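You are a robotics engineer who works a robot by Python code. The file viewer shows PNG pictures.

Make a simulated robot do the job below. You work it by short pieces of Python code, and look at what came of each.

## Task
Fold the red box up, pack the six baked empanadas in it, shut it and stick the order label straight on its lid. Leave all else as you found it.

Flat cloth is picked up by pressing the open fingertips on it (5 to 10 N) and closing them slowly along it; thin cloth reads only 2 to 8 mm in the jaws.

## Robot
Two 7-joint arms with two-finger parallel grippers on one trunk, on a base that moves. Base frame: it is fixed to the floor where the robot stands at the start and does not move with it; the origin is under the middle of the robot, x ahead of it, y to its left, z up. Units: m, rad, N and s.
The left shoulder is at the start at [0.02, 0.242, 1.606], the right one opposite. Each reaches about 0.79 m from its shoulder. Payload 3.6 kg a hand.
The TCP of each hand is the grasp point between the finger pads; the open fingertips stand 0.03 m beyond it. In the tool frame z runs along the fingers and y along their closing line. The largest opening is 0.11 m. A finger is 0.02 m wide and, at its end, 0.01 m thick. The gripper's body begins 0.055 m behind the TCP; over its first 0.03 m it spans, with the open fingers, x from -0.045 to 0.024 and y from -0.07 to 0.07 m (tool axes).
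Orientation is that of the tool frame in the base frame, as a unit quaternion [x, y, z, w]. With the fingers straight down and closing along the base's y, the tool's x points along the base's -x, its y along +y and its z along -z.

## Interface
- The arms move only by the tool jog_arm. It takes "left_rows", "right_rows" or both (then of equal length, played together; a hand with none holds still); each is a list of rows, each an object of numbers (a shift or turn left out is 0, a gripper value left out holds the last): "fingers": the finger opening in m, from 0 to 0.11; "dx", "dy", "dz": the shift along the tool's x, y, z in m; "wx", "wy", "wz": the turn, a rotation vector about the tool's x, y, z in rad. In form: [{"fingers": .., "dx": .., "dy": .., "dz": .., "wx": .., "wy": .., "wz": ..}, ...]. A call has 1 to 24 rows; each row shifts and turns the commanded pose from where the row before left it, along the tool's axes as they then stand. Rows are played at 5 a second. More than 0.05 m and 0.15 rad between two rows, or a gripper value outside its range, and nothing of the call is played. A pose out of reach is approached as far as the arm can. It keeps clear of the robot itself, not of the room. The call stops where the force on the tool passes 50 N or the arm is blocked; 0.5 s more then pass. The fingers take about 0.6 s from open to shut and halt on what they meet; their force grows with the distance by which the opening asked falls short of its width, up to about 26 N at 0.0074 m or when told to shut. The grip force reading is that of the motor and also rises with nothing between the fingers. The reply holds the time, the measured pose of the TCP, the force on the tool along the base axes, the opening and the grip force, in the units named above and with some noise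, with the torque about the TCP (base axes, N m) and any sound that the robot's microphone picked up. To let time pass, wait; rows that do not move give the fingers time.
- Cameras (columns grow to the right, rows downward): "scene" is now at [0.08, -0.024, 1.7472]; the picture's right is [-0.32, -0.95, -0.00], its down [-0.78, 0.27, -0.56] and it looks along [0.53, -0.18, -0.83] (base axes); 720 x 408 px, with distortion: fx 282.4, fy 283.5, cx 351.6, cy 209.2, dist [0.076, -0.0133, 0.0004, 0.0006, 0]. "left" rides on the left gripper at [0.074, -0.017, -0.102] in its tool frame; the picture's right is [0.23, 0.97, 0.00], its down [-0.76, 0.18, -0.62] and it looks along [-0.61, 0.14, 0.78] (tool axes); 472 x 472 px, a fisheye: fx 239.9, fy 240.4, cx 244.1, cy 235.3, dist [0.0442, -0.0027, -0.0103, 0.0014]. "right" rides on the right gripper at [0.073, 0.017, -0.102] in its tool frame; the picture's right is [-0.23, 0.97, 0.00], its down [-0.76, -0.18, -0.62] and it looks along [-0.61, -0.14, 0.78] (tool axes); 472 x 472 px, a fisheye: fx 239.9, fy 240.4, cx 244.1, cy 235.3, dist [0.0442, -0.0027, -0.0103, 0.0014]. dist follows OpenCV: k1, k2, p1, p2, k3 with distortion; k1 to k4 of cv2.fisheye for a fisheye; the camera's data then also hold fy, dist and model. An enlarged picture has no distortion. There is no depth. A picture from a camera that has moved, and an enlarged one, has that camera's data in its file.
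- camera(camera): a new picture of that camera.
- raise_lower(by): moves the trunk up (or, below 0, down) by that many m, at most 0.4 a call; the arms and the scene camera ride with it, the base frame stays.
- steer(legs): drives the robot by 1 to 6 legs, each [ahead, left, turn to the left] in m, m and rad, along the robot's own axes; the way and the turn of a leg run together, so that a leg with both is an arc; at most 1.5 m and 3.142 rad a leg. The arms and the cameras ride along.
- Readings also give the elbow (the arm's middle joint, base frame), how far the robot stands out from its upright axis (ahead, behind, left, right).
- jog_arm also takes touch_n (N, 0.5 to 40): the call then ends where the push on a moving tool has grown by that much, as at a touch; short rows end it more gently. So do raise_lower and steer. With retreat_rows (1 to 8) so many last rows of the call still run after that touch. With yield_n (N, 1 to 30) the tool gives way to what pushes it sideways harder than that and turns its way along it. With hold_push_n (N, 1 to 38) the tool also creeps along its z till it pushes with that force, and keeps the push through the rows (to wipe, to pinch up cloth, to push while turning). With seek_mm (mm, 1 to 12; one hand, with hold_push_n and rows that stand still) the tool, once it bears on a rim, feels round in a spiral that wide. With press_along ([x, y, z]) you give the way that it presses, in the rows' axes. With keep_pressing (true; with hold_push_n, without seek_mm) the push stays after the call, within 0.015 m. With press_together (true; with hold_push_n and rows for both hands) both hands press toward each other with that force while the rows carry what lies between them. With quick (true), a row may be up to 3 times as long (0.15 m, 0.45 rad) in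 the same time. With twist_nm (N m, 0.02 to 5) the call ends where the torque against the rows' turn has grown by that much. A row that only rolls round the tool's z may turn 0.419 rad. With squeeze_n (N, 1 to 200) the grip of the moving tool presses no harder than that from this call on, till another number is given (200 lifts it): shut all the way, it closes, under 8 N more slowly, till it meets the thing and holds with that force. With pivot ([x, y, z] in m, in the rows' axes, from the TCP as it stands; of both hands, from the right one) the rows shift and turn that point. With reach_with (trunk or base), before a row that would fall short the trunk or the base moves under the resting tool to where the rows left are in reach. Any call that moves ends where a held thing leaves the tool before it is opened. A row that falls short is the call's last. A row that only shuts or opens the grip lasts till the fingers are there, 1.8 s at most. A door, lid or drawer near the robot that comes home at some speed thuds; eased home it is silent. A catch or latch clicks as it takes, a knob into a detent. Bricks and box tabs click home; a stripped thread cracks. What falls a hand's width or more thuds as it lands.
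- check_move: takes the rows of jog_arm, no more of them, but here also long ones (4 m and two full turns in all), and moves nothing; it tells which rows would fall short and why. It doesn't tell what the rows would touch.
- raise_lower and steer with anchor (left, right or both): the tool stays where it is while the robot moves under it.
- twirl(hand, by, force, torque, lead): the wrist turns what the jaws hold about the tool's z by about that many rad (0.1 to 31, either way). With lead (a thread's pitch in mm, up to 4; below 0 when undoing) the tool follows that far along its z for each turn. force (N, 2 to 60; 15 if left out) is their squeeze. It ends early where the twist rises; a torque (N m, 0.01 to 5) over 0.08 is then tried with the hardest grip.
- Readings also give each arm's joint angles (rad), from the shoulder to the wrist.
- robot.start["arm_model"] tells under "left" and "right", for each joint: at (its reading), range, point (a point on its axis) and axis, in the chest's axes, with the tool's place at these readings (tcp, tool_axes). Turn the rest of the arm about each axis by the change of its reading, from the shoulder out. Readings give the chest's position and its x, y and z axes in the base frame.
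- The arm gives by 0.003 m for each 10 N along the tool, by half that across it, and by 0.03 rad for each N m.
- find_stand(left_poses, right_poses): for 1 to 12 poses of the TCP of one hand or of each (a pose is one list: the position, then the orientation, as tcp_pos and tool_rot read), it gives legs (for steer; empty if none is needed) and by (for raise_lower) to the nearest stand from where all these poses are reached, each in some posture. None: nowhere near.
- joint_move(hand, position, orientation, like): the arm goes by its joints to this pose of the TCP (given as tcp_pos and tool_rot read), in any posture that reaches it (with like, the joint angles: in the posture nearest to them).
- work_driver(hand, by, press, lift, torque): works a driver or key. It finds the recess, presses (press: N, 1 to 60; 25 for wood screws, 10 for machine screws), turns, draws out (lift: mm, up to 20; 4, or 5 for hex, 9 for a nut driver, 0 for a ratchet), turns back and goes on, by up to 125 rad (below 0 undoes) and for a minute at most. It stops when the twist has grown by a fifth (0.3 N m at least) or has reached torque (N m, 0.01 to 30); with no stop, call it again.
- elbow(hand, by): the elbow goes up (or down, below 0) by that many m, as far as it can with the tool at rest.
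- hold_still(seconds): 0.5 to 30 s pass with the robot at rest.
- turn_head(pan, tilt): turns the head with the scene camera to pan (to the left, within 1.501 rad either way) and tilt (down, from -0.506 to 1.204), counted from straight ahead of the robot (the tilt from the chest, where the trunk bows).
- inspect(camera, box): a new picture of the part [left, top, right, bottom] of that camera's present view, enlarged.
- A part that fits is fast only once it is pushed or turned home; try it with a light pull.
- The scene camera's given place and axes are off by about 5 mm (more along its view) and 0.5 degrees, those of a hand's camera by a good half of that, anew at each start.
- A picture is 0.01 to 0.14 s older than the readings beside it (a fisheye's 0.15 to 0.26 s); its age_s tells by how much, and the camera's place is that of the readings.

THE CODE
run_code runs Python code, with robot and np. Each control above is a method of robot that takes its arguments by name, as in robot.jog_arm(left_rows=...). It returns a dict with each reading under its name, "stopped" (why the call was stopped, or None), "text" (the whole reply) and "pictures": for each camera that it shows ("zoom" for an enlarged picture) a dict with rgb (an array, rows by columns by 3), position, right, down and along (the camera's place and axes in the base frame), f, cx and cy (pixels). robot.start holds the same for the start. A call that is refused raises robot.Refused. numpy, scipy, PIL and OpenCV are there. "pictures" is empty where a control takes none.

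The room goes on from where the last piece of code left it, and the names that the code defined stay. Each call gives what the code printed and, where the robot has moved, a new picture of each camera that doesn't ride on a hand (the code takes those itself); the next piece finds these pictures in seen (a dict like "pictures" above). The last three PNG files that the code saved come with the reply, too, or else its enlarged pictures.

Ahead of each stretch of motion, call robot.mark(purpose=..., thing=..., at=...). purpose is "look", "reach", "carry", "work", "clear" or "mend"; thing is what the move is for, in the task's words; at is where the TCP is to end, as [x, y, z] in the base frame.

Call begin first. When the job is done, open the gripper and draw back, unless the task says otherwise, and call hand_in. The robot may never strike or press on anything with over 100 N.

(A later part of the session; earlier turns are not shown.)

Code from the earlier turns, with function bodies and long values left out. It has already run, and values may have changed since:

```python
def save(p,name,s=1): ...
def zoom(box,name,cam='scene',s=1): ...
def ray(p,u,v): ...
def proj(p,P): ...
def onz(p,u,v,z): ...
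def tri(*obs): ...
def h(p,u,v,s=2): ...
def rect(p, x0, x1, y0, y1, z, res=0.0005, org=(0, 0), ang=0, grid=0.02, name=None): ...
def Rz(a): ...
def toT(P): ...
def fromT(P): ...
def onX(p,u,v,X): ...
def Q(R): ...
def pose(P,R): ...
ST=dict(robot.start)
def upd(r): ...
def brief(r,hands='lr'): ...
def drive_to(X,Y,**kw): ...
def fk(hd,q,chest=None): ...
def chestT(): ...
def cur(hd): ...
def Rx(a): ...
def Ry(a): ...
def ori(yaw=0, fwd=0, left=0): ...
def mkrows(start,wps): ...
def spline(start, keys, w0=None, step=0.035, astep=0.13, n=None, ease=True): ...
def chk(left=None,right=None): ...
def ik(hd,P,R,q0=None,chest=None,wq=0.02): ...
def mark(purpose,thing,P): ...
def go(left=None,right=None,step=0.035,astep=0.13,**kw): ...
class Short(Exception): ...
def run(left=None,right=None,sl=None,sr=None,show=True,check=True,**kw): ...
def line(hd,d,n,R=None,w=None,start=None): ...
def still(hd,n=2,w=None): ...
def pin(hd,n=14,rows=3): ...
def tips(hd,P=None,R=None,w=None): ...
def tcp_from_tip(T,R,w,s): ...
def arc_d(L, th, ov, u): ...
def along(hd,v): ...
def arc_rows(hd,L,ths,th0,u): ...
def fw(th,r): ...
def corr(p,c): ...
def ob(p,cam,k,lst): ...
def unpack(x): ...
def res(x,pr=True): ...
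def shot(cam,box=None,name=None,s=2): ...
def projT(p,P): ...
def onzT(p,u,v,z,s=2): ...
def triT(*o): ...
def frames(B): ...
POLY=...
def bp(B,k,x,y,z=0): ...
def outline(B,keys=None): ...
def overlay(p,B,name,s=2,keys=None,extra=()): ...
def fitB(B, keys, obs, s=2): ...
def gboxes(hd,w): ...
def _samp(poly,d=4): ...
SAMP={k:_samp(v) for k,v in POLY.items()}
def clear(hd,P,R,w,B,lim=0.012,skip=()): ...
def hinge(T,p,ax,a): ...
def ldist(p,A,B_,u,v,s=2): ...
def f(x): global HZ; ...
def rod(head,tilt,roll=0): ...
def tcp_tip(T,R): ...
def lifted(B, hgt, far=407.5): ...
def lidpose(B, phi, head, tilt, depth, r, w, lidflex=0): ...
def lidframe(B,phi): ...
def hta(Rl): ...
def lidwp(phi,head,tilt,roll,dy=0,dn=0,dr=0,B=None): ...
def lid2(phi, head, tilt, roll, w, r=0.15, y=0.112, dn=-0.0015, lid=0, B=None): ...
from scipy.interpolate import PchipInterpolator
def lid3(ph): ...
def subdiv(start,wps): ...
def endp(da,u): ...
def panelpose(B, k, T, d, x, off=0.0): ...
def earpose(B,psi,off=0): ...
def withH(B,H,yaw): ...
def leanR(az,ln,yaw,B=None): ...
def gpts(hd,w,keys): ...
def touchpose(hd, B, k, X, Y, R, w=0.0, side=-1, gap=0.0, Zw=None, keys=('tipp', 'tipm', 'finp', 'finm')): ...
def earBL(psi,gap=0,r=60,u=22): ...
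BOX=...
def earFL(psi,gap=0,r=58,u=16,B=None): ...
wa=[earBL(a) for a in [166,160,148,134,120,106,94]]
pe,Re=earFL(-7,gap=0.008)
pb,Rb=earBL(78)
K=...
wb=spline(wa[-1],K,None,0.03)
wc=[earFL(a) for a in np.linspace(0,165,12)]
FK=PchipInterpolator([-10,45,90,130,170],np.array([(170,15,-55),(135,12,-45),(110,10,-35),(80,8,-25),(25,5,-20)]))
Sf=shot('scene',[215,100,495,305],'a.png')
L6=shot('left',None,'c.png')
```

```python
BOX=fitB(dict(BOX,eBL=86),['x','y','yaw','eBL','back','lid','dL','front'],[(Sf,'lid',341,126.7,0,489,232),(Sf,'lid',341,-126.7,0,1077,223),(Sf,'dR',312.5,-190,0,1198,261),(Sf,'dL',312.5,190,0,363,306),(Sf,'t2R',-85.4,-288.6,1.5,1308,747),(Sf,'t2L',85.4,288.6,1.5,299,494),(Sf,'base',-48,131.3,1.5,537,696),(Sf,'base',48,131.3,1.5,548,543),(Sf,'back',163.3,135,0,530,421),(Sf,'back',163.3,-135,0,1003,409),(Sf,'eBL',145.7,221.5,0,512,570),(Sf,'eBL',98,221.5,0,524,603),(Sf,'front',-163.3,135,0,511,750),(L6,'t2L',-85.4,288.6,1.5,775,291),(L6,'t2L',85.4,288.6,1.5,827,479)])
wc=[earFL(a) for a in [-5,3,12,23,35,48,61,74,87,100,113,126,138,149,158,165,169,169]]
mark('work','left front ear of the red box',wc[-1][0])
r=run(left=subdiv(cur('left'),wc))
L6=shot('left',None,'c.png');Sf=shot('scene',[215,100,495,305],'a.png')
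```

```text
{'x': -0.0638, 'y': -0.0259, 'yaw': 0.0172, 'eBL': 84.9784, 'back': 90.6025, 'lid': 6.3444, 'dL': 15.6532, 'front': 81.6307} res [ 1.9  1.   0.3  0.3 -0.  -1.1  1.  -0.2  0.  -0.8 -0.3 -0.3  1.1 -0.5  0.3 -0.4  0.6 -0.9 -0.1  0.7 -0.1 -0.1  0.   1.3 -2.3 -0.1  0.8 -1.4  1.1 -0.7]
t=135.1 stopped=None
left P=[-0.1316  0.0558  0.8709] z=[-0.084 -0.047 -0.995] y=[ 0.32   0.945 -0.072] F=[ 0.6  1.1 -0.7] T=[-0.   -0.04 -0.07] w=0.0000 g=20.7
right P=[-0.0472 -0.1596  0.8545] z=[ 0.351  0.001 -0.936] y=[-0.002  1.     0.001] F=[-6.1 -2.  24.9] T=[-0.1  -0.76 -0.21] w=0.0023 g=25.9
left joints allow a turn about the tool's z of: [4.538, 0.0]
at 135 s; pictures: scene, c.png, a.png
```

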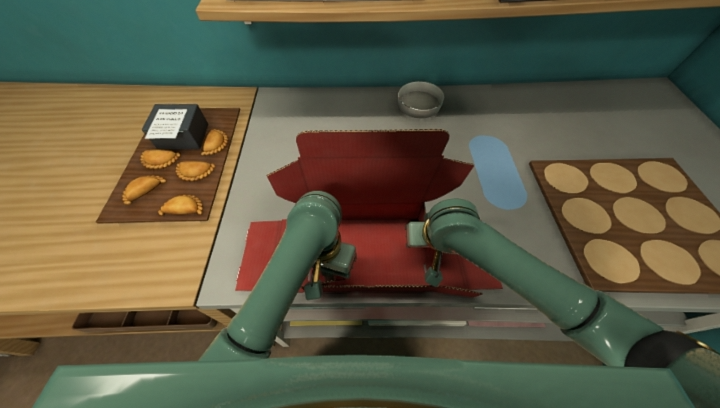

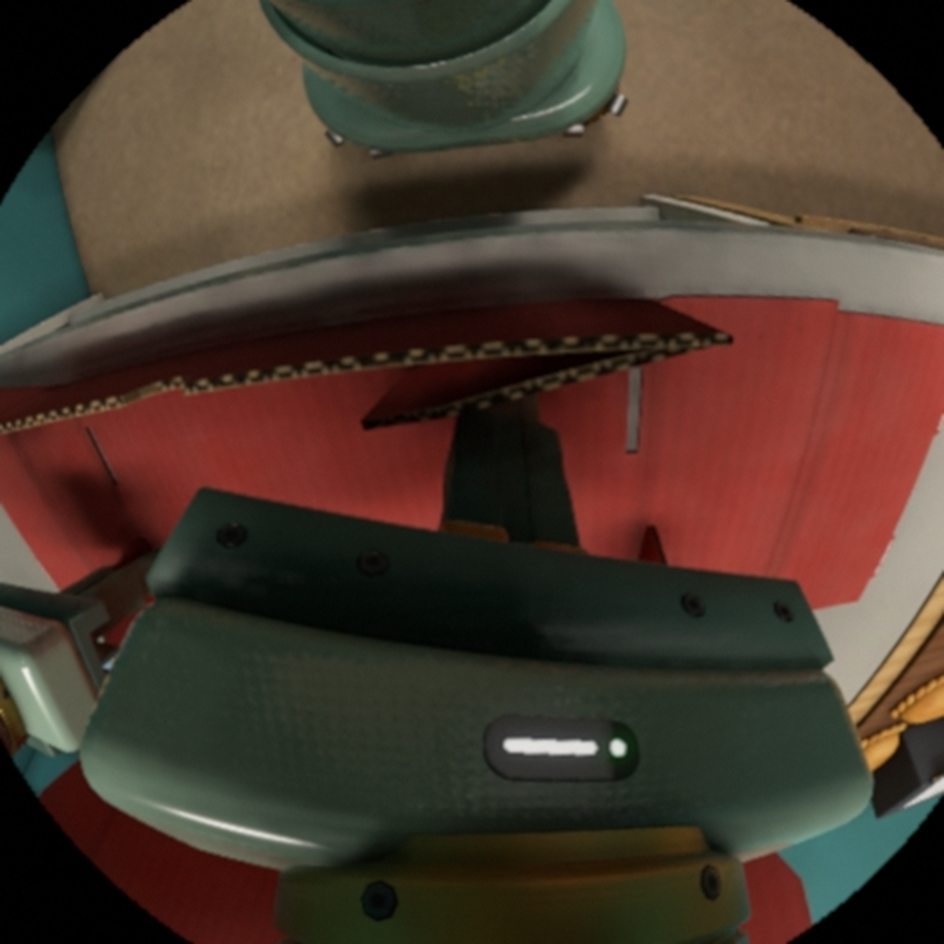

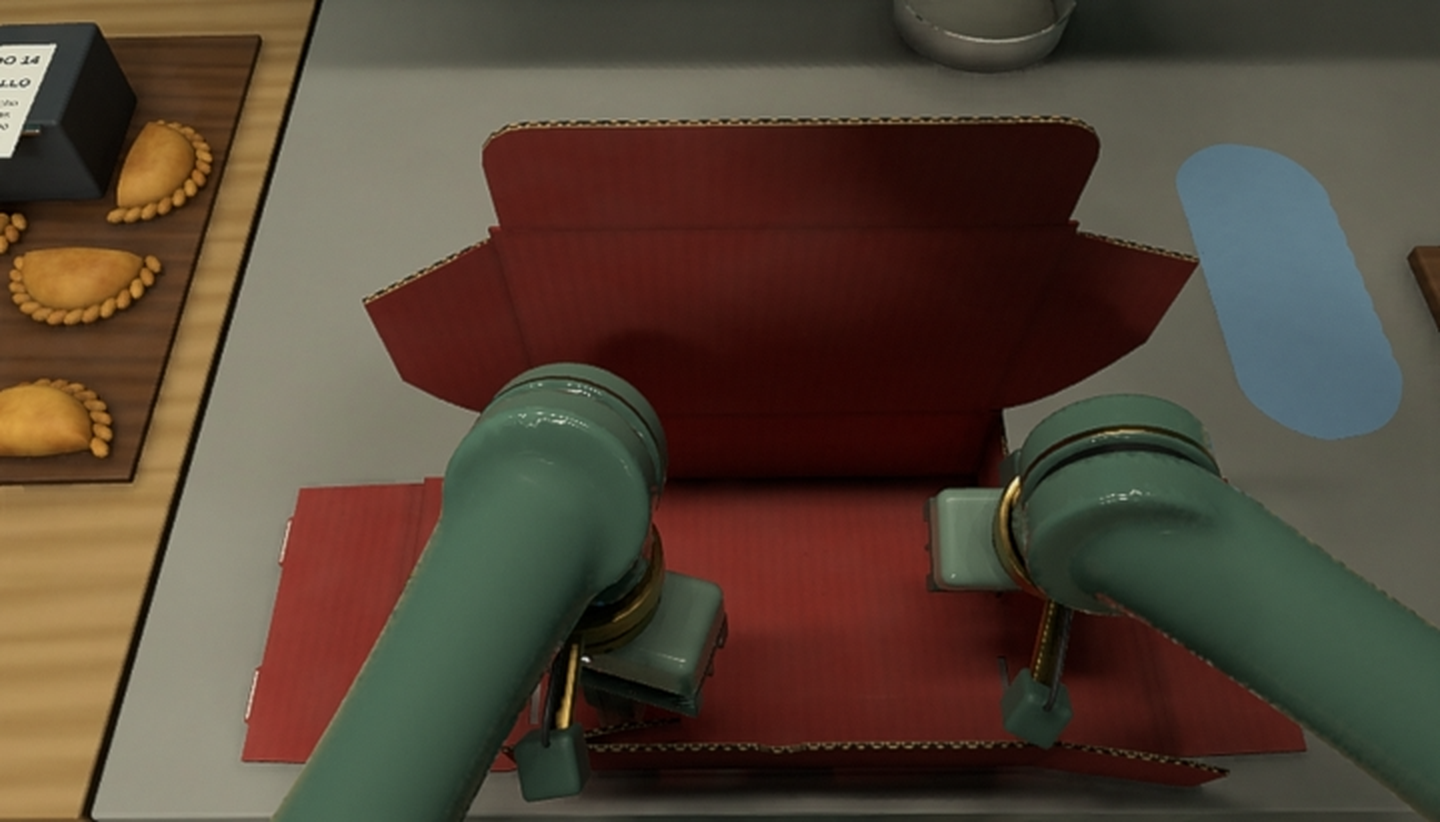

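```python
BOX=fitB(dict(BOX,eFL=165),['x','y','yaw','eFL','front'],[(Sf,'t2R',-85.4,-288.6,1.5,1306,749),(Sf,'t2L',85.4,288.6,1.5,301,489),(Sf,'t2L',-85.4,288.6,1.5,243,760),(L6,'t2L',85.4,288.6,1.5,860,600),(L6,'sL',-92.5,211.3,1.5,837,299),(L6,'base',-30,131.3,1.5,632,452),(L6,'front',-163.3,135,0,730,339),(L6,'front',-163.3,10.5,0,185,389),(L6,'eFL',-145.7,221.5,0,364,425)])
```

```text
{'x': -0.0649, 'y': -0.0275, 'yaw': 0.0136, 'eFL': 167.5907, 'front': 80.0787} res [ 2.6  0.3  0.3  2.5  1.7  4.1 -0.4  1.3  0.3  2.6  0.5  2.5  0.8 -0.5 -0.7  0.8  1.6 -0.7]
at 135 s; pictures: none, as the robot has not moved
```

```python
BOX.update(x=-0.0645,y=-0.0268,yaw=0.014,front=81.5)
def panelgap(B,k1,k2):
    F=frames(B);a=(SAMP[k1]@F[k1].T)[:,:3];b=(SAMP[k2]@F[k2].T)[:,:3]
    from scipy.spatial import cKDTree
    return round(float(cKDTree(b).query(a)[0].min())*1000-3,1)
for lid,dl in ((6.3,15.6),(-15,15.6),(-22,15.6),(-15,5),(-22,5)):
    print(lid,dl,[panelgap(dict(BOX,lid=lid,dL=dl,sL=s,back=90),'t2L','dL') for s in (60,70,75,80,85,90)])
wa=[earFL(a) for a in [175,168,155,140,125,110,95]]
RP=leanR(170,55,-10);pf=touchpose('left',BOX,'dL',240,175,RP,side=1,gap=0.006)
K=[earFL(80),(tcp_tip(bp(BOX,'base',-12,178,75),leanR(160,25,-25)),leanR(160,25,-25)),(pf[0]+[-0.015,0,-0.005],RP),pf]
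wb=spline(wa[-1],K,None,0.03)
print([clear('left',*wp[:2],0,dict(BOX,eFL=88),0.008) for wp in wb])
mark('reach','left flap of the lid',pf[0])
r=run(left=subdiv(cur('left'),wa+wb))
Sf=shot('scene',[215,100,495,305],'a.png');L6=shot('left',None,'c.png')
```

```text
6.3 15.6 [24.6, 1.0, -2.1, -1.9, -2.1, -2.3]
-15 15.6 [26.3, 5.3, -1.1, -2.1, -2.7, -1.7]
-22 15.6 [27.0, 8.7, 2.6, -0.5, -1.5, -1.0]
-15 5 [25.7, 9.2, 4.2, 1.7, 0.5, 0.4]
-22 5 [26.7, 11.8, 6.2, 3.4, 1.5, 1.2]
[[], [], [], [], [], [], [], [], [], [(6.2, 'tipp', 'dL')]]
t=139.0 stopped=None
left P=[-0.04    0.145   0.9846] z=[ 0.807 -0.135 -0.575] y=[0.167 0.986 0.002] F=[-0.8  0.6  0.7] T=[ 0.03  0.02 -0.02] w=0.0000 g=20.7
right P=[-0.0464 -0.1592  0.8537] z=[ 0.35  -0.001 -0.937] y=[ 0.     1.    -0.001] F=[-4.9 -1.7 24.7] T=[-0.04 -0.67 -0.15] w=0.0023 g=26.0
left joints allow a turn about the tool's z of: [5.76, -0.873]
at 139 s; pictures: scene, a.png, c.png
```

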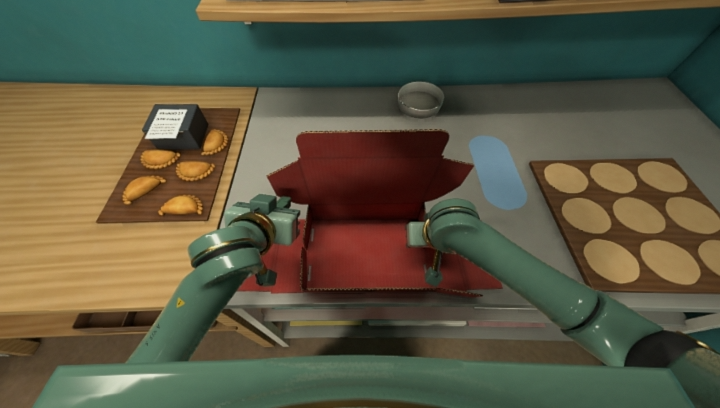

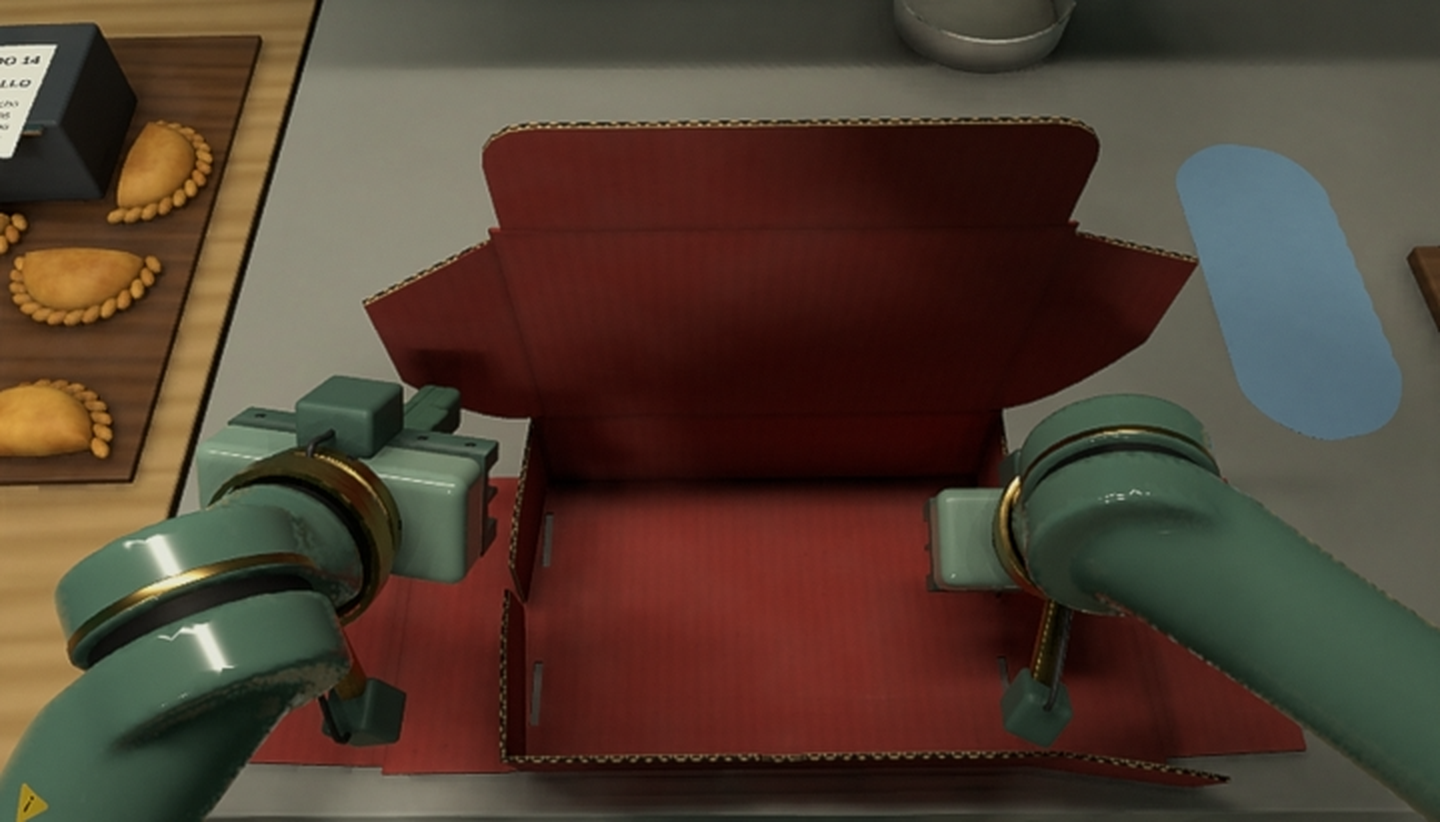

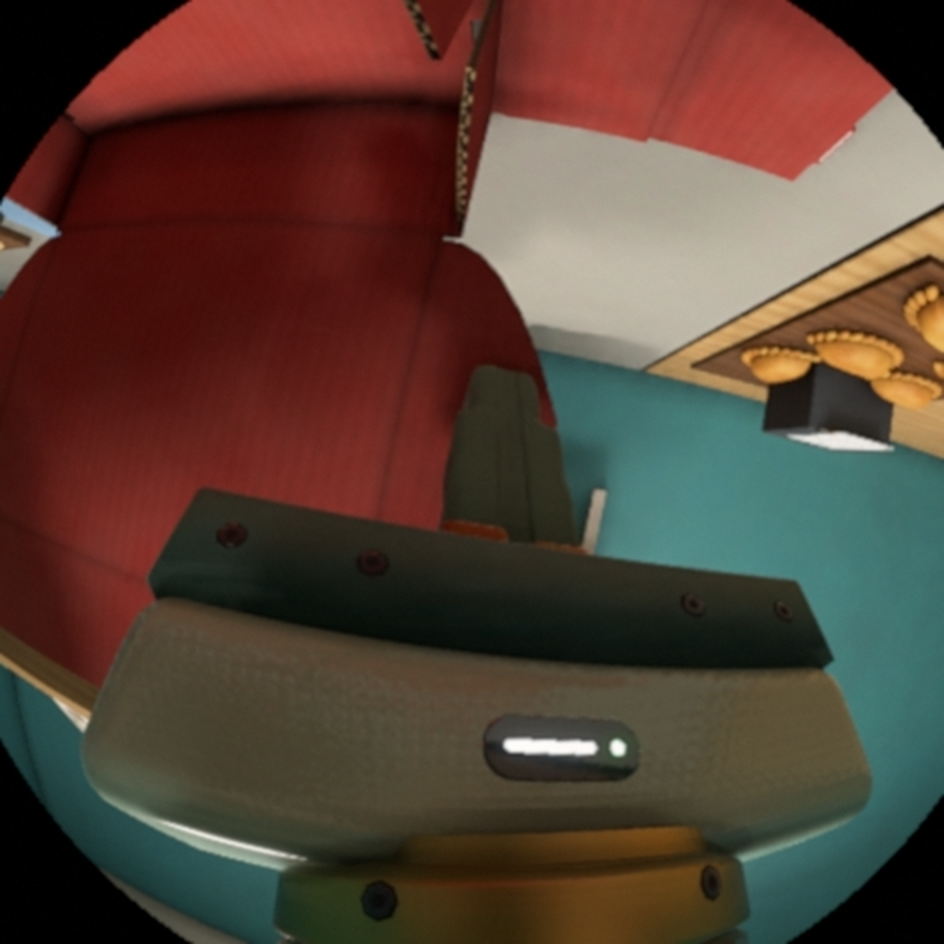

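```python
import inspect as _i
BOX['eFL']=86
p=shot('scene',[215,60,495,305],'a.png')
overlay(p,BOX,'b.png')
```

```text
at 139 s; pictures: a.png, b.png
```

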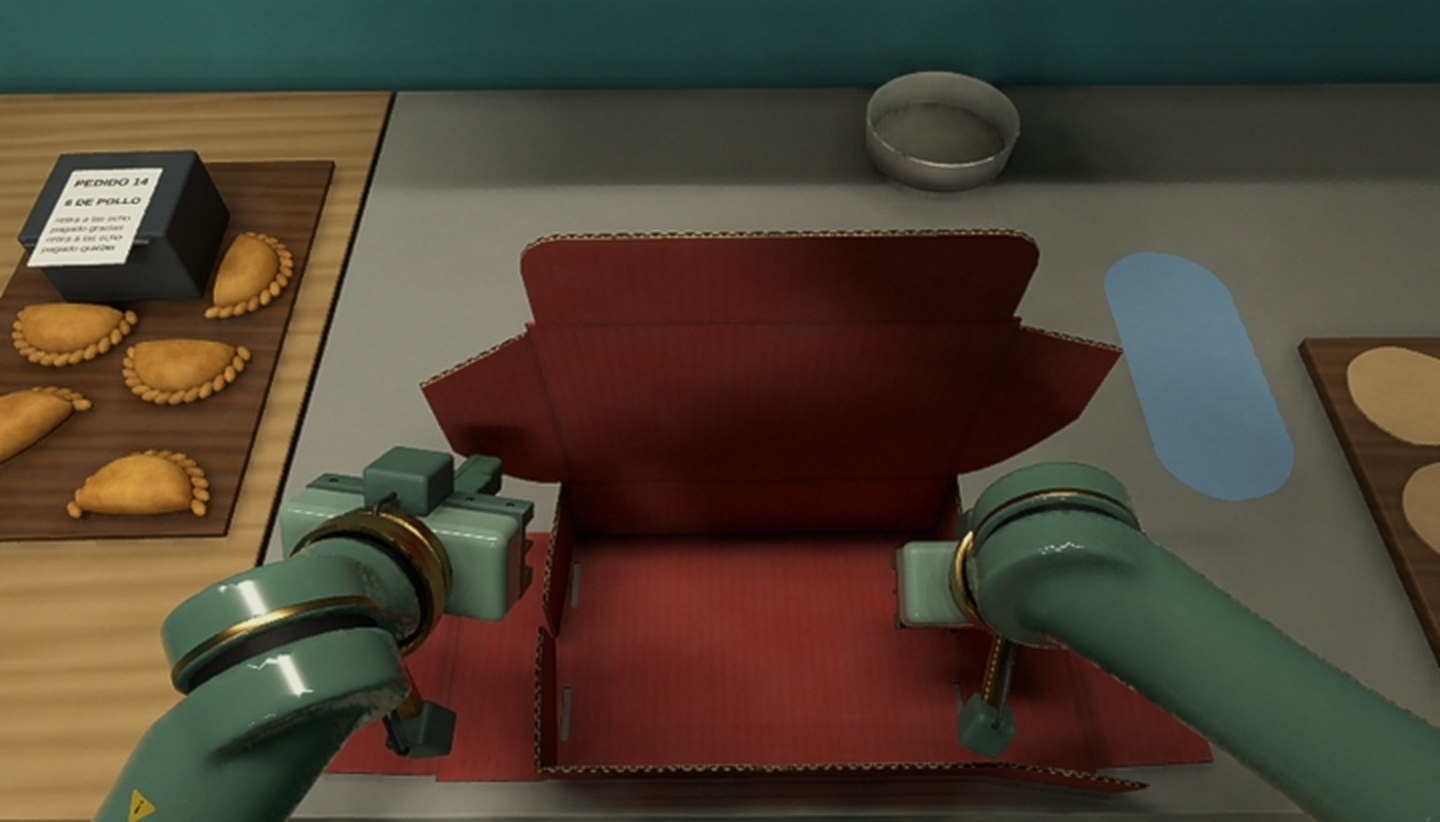

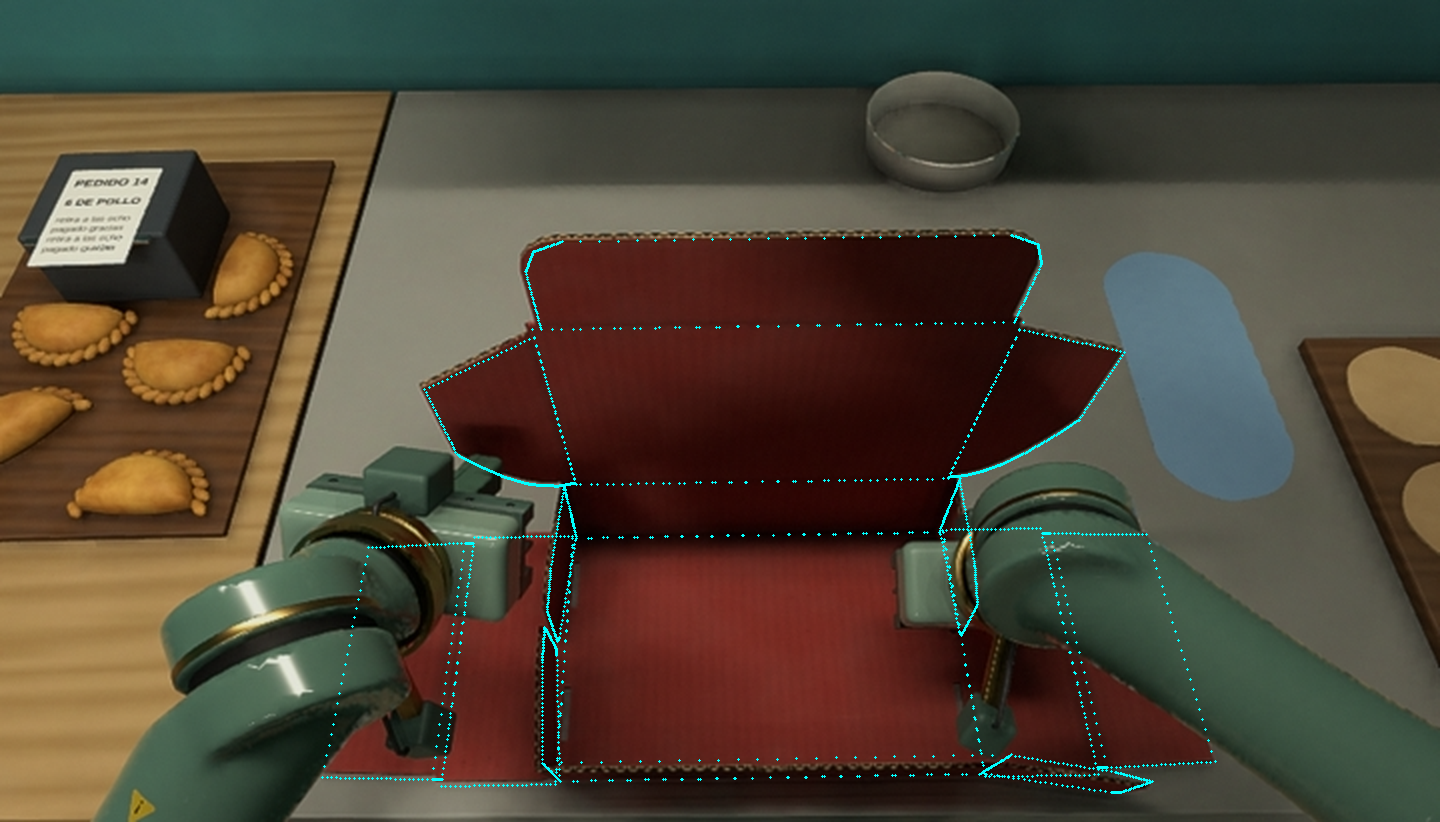

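```python
print({k:np.round(np.array(v),1).tolist() for k,v in POLY.items() if k in('lid','tuck','dL','eFL','eBL','sL','t1L','t2L')})
p=shot('scene',[260,150,400,305],'a.png')
overlay(p,BOX,'b.png')
pl=shot('left',None,'c.png')
```

```text
{'lid': [[163.3, -126.7], [341.0, -126.7], [341.0, 126.7], [163.3, 126.7]], 'tuck': [[341.0, -122.0], [387.0, -122.0], [401.0, -116.0], [407.5, -102.0], [407.5, 102.0], [401.0, 116.0], [387.0, 122.0], [341.0, 122.0]], 'eBL': [[94.0, 135.0], [94.0, 217.0], [98.0, 221.5], [145.7, 221.5], [157.3, 196.0], [161.5, 135.0]], 'eFL': [[-94.0, 135.0], [-94.0, 217.0], [-98.0, 221.5], [-145.7, 221.5], [-157.3, 196.0], [-161.5, 135.0]], 'dL': [[166.0, 126.7], [168.0, 138.0], [174.0, 148.0], [183.0, 158.0], [200.0, 170.0], [220.0, 181.0], [240.0, 190.0], [312.5, 190.0], [334.5, 126.7]], 'sL': [[-92.5, 138.0], [-92.5, 211.3], [92.5, 211.3], [92.5, 138.0]], 't1L': [[-88.0, 211.3], [-88.0, 217.8], [88.0, 217.8], [88.0, 211.3]], 't2L': [[-88.0, 217.8], [-85.4, 288.6], [85.4, 288.6], [88.0, 217.8]]}
at 139 s; pictures: a.png, b.png, c.png
```

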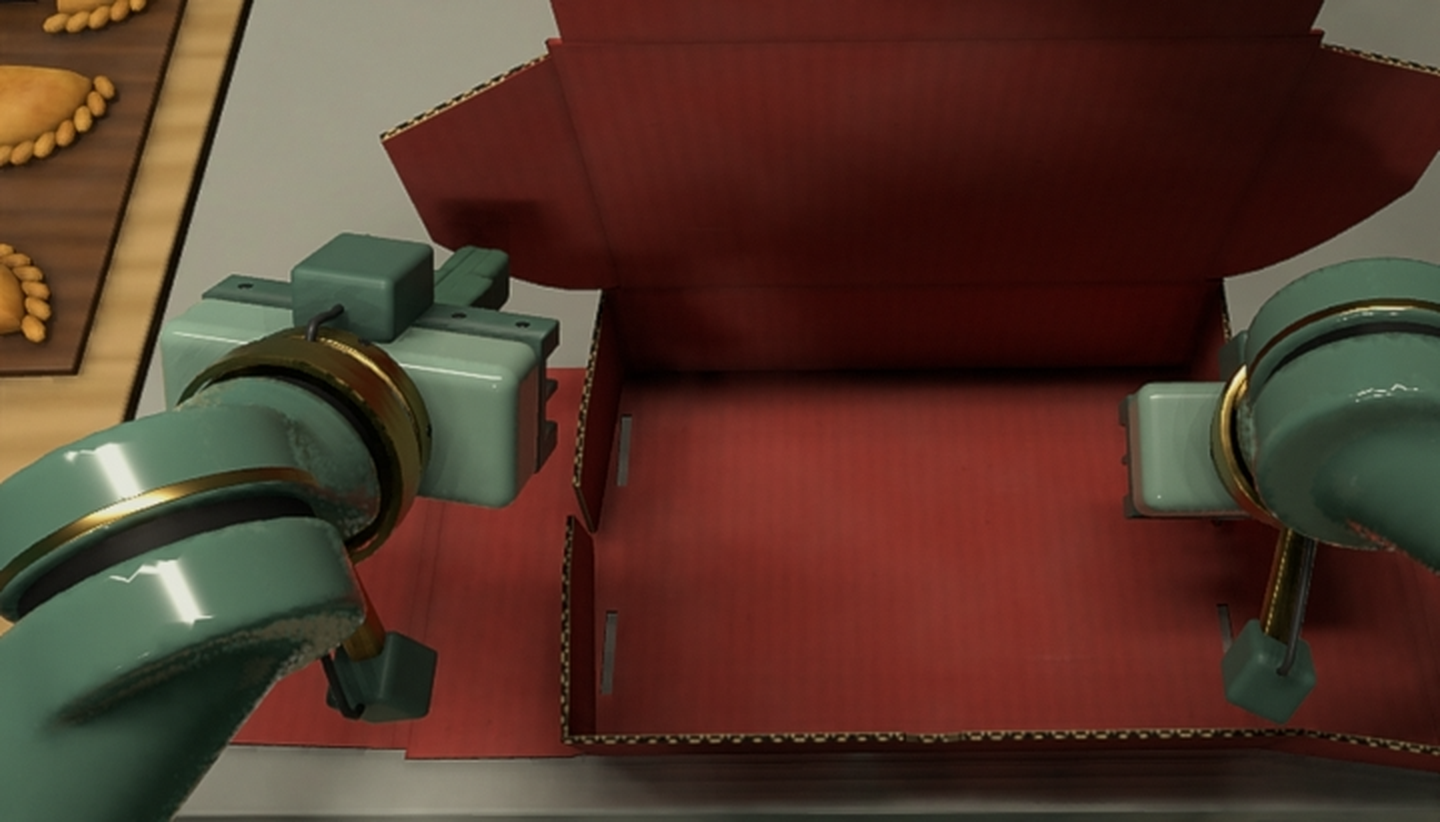

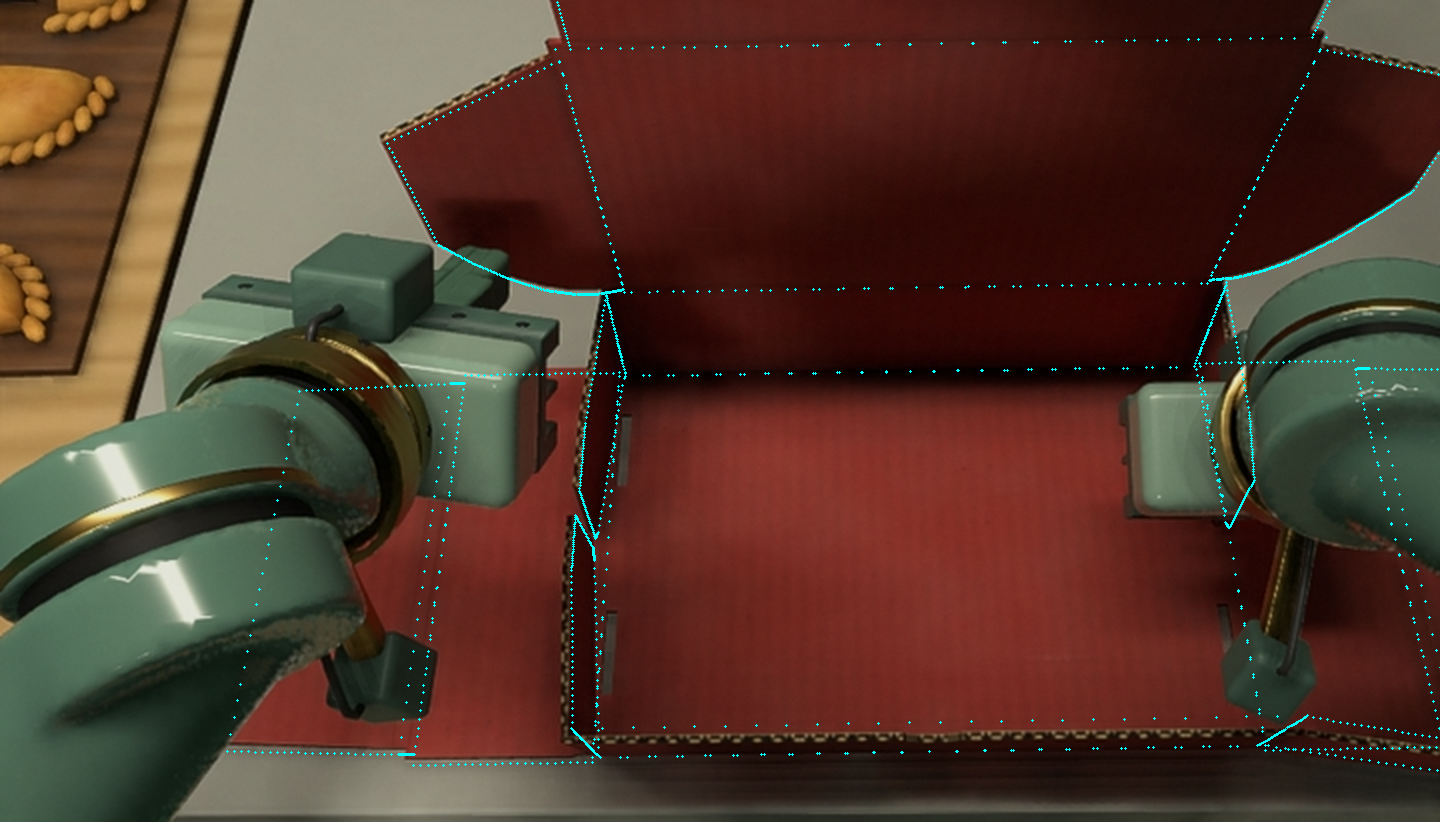

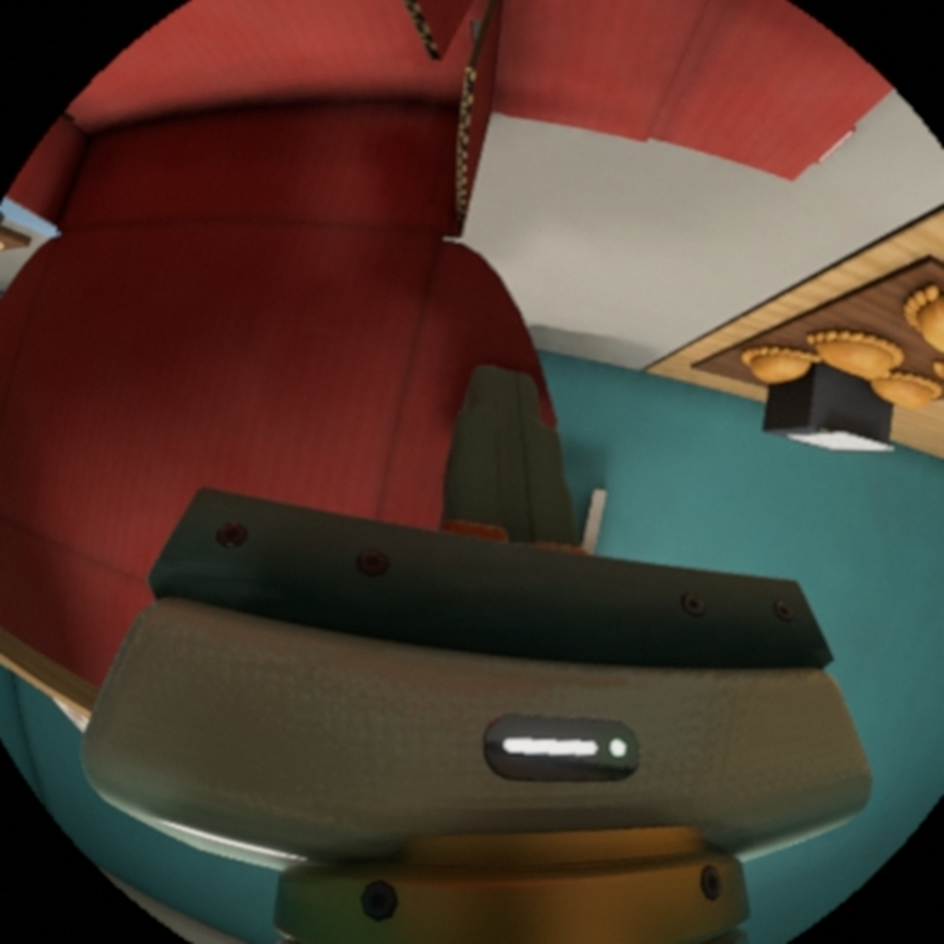

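```python
obs=[(p,'sL',-92.5,211.3,1.5,405,757),(p,'front',-163.3,135,0,567,741),
(p,'base',65,131.3,1.5,627,416),(p,'base',31,131.3,1.5,622,486),(p,'base',-31,131.3,1.5,612,612),(p,'base',-65,131.3,1.5,607,693),(p,'base',-31,-131.3,1.5,1222,605),
(p,'dL',312.5,190,0,382,137),(p,'lid',334.5,126.7,0,553,58),(p,'lid',334.5,-126.7,0,1322,46),(p,'eBL',161.5,135,0,603,290),(p,'eBL',145.7,221.5,0,577,485),(p,'eFL',-145.7,221.5,0,570,517)]
B2=fitB(BOX,['x','y','yaw','front','back','lid','dL','eBL','eFL'],obs)
overlay(p,B2,'b.png')
print(cur('left'),cur('right'))
for lid in (6,0,-10,-15,-20,-25):
    for dl in (15,10,5,0):
        g=[]
        for s in (45,60,75,90,100):
            for t2 in (0,):
                b=dict(B2,lid=lid,dL=dl,sL=s)
                g.append(min(panelgap(b,a,c) for a in('t2L','t1L') for c in ('dL','lid')))
        g2=[min(panelgap(dict(B2,lid=lid,dL=dl,sL=90,t1L=t/2,t2L=t/2),'t2L',c) for c in ('dL','lid')) for t in (20,40,60,90)]
        print(lid,dl,g,g2)
```

```text
{'x': -0.0632, 'y': -0.0251, 'yaw': 0.0093, 'front': 76.5811, 'back': 90.3237, 'lid': 6.8637, 'dL': 14.9142, 'eBL': 85.4061, 'eFL': 86.6895} res [ 1.2  0.7 -1.  -0.1  0.1  1.   0.2 -1.1  0.6  0.7  0.4 -1.3  0.   0.3  0.7 -0.1  1.1 -0.3 -3.   1.2  0.1  0.1 -0.   0.2  0.   0.2]
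(array([-0.04  ,  0.145 ,  0.9846]), array([[-0.5663,  0.1666,  0.8072],
       [ 0.097 ,  0.986 , -0.1354],
       [-0.8185,  0.0016, -0.5745]])) (array([-0.0464, -0.1592,  0.8537]), array([[-0.9369,  0.0004,  0.3496],
       [ 0.    ,  1.    , -0.0012],
       [-0.3496, -0.0011, -0.9369]]))
6 15 [48.2, 24.6, -2.1, -2.1, -2.4] [-2.4, -2.2, -2.5, -1.5]
6 10 [48.0, 24.1, -2.5, -2.5, -2.4] [-2.4, -2.2, -2.7, -1.4]
6 5 [48.0, 23.9, -2.0, -2.2, -2.4] [-2.5, -2.2, -2.5, -1.1]
6 0 [48.1, 23.9, -2.4, -2.3, -2.4] [-2.4, -2.2, -2.5, -0.9]
0 15 [48.9, 25.3, -2.1, -2.7, -0.8] [-2.5, -1.6, -2.4, -1.7]
0 10 [48.5, 24.6, -1.9, -2.3, -0.8] [-1.9, -1.6, -2.1, -1.4]
0 5 [48.3, 24.1, -2.6, -1.7, -0.8] [-1.2, -1.2, -1.5, -0.9]
0 0 [48.2, 24.2, 0.1, -0.7, -0.8] [-0.6, -0.6, -0.8, -0.4]
-10 15 [49.7, 26.0, -2.5, -2.6, -0.8] [-1.6, -1.2, -1.5, -1.6]
-10 10 [49.0, 25.0, -1.2, -1.8, -0.8] [-0.9, -0.7, -1.0, -1.0]
-10 5 [48.5, 24.8, 1.8, -0.9, -0.8] [-0.1, -0.1, -0.3, -0.4]
-10 0 [48.3, 25.4, 4.4, 0.1, -0.8] [0.8, 0.5, 0.3, 0.2]
-15 15 [49.9, 26.1, -1.3, -2.3, -0.8] [-1.3, -0.9, -1.0, -1.3]
-15 10 [49.1, 25.4, 1.4, -1.4, -0.8] [-0.5, -0.3, -0.4, -0.7]
-15 5 [48.5, 25.5, 3.7, -0.5, -0.8] [0.4, 0.4, 0.2, -0.1]
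-15 0 [48.3, 26.2, 5.9, 0.5, -0.8] [1.3, 1.0, 0.9, 0.6]
-20 15 [50.1, 26.5, 1.4, -1.9, -0.8] [-1.0, -0.8, -0.8, -1.0]
-20 10 [49.1, 26.1, 3.4, -1.0, -0.8] [-0.1, -0.0, -0.1, -0.4]
-20 5 [48.5, 26.3, 5.2, -0.1, -0.8] [0.8, 0.7, 0.7, 0.3]
-20 0 [48.1, 26.7, 7.3, 0.8, -0.8] [1.7, 1.5, 1.3, 0.9]
-25 15 [50.2, 27.1, 3.5, -1.5, -0.8] [-0.7, -0.5, -0.6, -0.7]
-25 10 [49.2, 26.8, 5.0, -0.6, -0.8] [0.2, 0.3, 0.2, -0.1]
-25 5 [48.4, 26.8, 6.6, 0.4, -0.8] [1.1, 1.1, 1.0, 0.6]
-25 0 [48.0, 27.0, 8.6, 1.2, -0.8] [2.1, 1.9, 1.7, 1.2]
at 139 s; pictures: b.png
```

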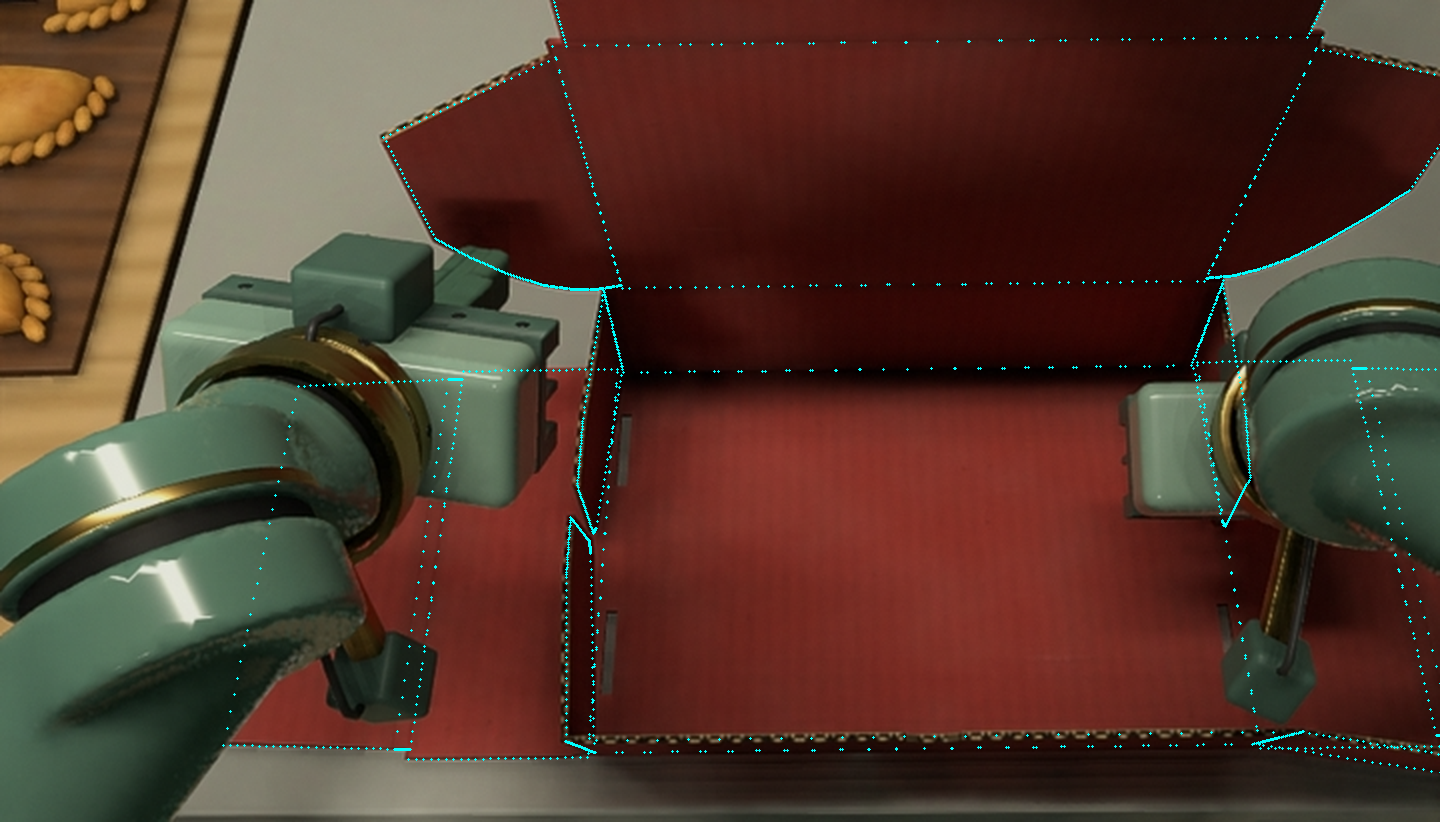

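```python
BOX=B2
R0=cur('left')[1]
wps=[]
for lid,dl in ((6.9,14.9),(4,8),(1,1),(-2,-5),(-5,-11)):
    b=dict(BOX,lid=lid,dL=dl)
    P,R=touchpose('left',b,'dL',240,175,R0,side=1)
    print(lid,dl,P,clear('left',P,R,0,b,0.01))
    wps.append((P,R))
mark('work','red box: left dust flap',wps[-1][0])
r=run(left=wps+[wps[-1]]*2)
p=shot('scene',[215,60,495,305],'a.png')
```

```text
6.9 14.9 [-0.0322  0.1498  0.9847] [(0.8, 'tipp', 'dL'), (4.6, 'tipm', 'dL')]
4 8 [-0.0219  0.1526  0.9868] [(0.7, 'tipp', 'dL'), (3.7, 'tipm', 'dL')]
1 1 [-0.0107  0.1545  0.9881] [(1.0, 'tipp', 'dL'), (2.5, 'tipm', 'dL')]
-2 -5 [-0.0003  0.1553  0.9884] [(0.8, 'tipp', 'dL'), (1.4, 'tipm', 'dL')]
-5 -11 [0.01   0.1552 0.9879] [(0.7, 'tipm', 'dL'), (0.7, 'tipp', 'dL')]
t=140.6 stopped=None
left P=[0.0103 0.1568 0.9876] z=[ 0.806 -0.135 -0.577] y=[0.166 0.986 0.001] F=[-1.9 -1.2 -0.1] T=[ 0.    0.   -0.01] w=0.0000 g=20.1
right P=[-0.0461 -0.1587  0.8538] z=[ 0.35  -0.002 -0.937] y=[ 0.004  1.    -0.   ] F=[-3.8 -0.3 25.7] T=[-0.08 -0.66 -0.29] w=0.0026 g=25.9
left joints allow a turn about the tool's z of: [5.76, -0.873]
at 141 s; pictures: scene, a.png
```

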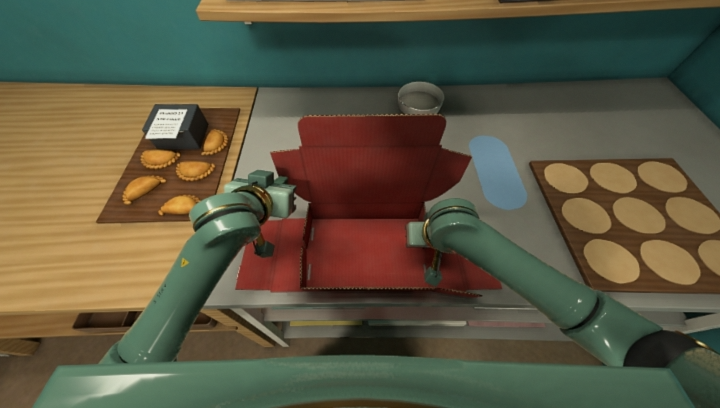

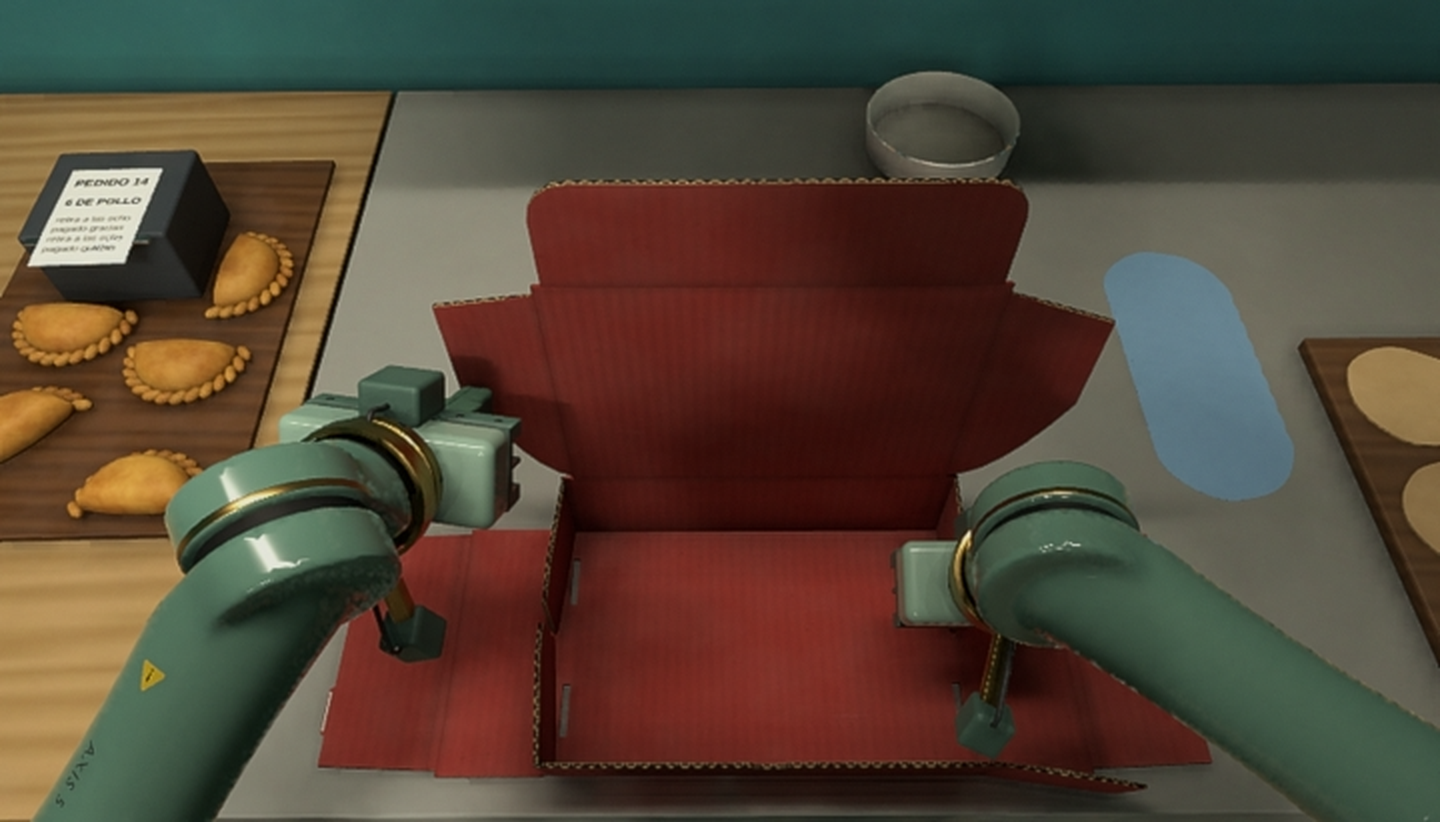

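```python
def fit_lid(p,pts,keys=('x','y','yaw','back','lid','dL'),B=None):
    names={'dLc':('dL',312.5,190,0),'dRc':('dR',312.5,-190,0),'lL':('lid',334.5,126.7,0),'lR':('lid',334.5,-126.7,0),'eBLh':('eBL',161.5,135,0),'eBRh':('eBR',161.5,-135,0),
           'sLf':('sL',-92.5,211.3,1.5),'sLb':('sL',92.5,211.3,1.5),'sRf':('sR',-92.5,-211.3,1.5),'sRb':('sR',92.5,-211.3,1.5),'t2Lf':('t2L',-85.4,288.6,1.5),'t2Rf':('t2R',-85.4,-288.6,1.5),'t2Lb':('t2L',85.4,288.6,1.5),'t2Rb':('t2R',85.4,-288.6,1.5),'fL':('front',-163.3,135,0),'fR':('front',-163.3,-135,0)}
    return fitB(B or BOX,list(keys),[(p,)+names[k]+tuple(v) for k,v in pts.items()])
B2=fit_lid(p,dict(dLc=(433,305),dRc=(1114,321),lL=(533,295),lR=(1012,290),eBLh=(563,477),eBRh=(957,476),sLf=(435,776),t2Lf=(319,766),t2Rf=(1211,762),sLb=(471,531)))
overlay(p,B2,'b.png')
```

```text
{'x': -0.0618, 'y': -0.0242, 'yaw': 0.0009, 'back': 88.721, 'lid': 0.8271, 'dL': -12.6936} res [ 0.7  0.4 -0.6 -0.3  1.4 -0.2 -1.6  1.  -0.1  0.3 -0.2 -0.2  0.3  0.3 -0.5  0.1 -0.2  0.1  0.9 -0.6]
at 141 s; pictures: b.png
```

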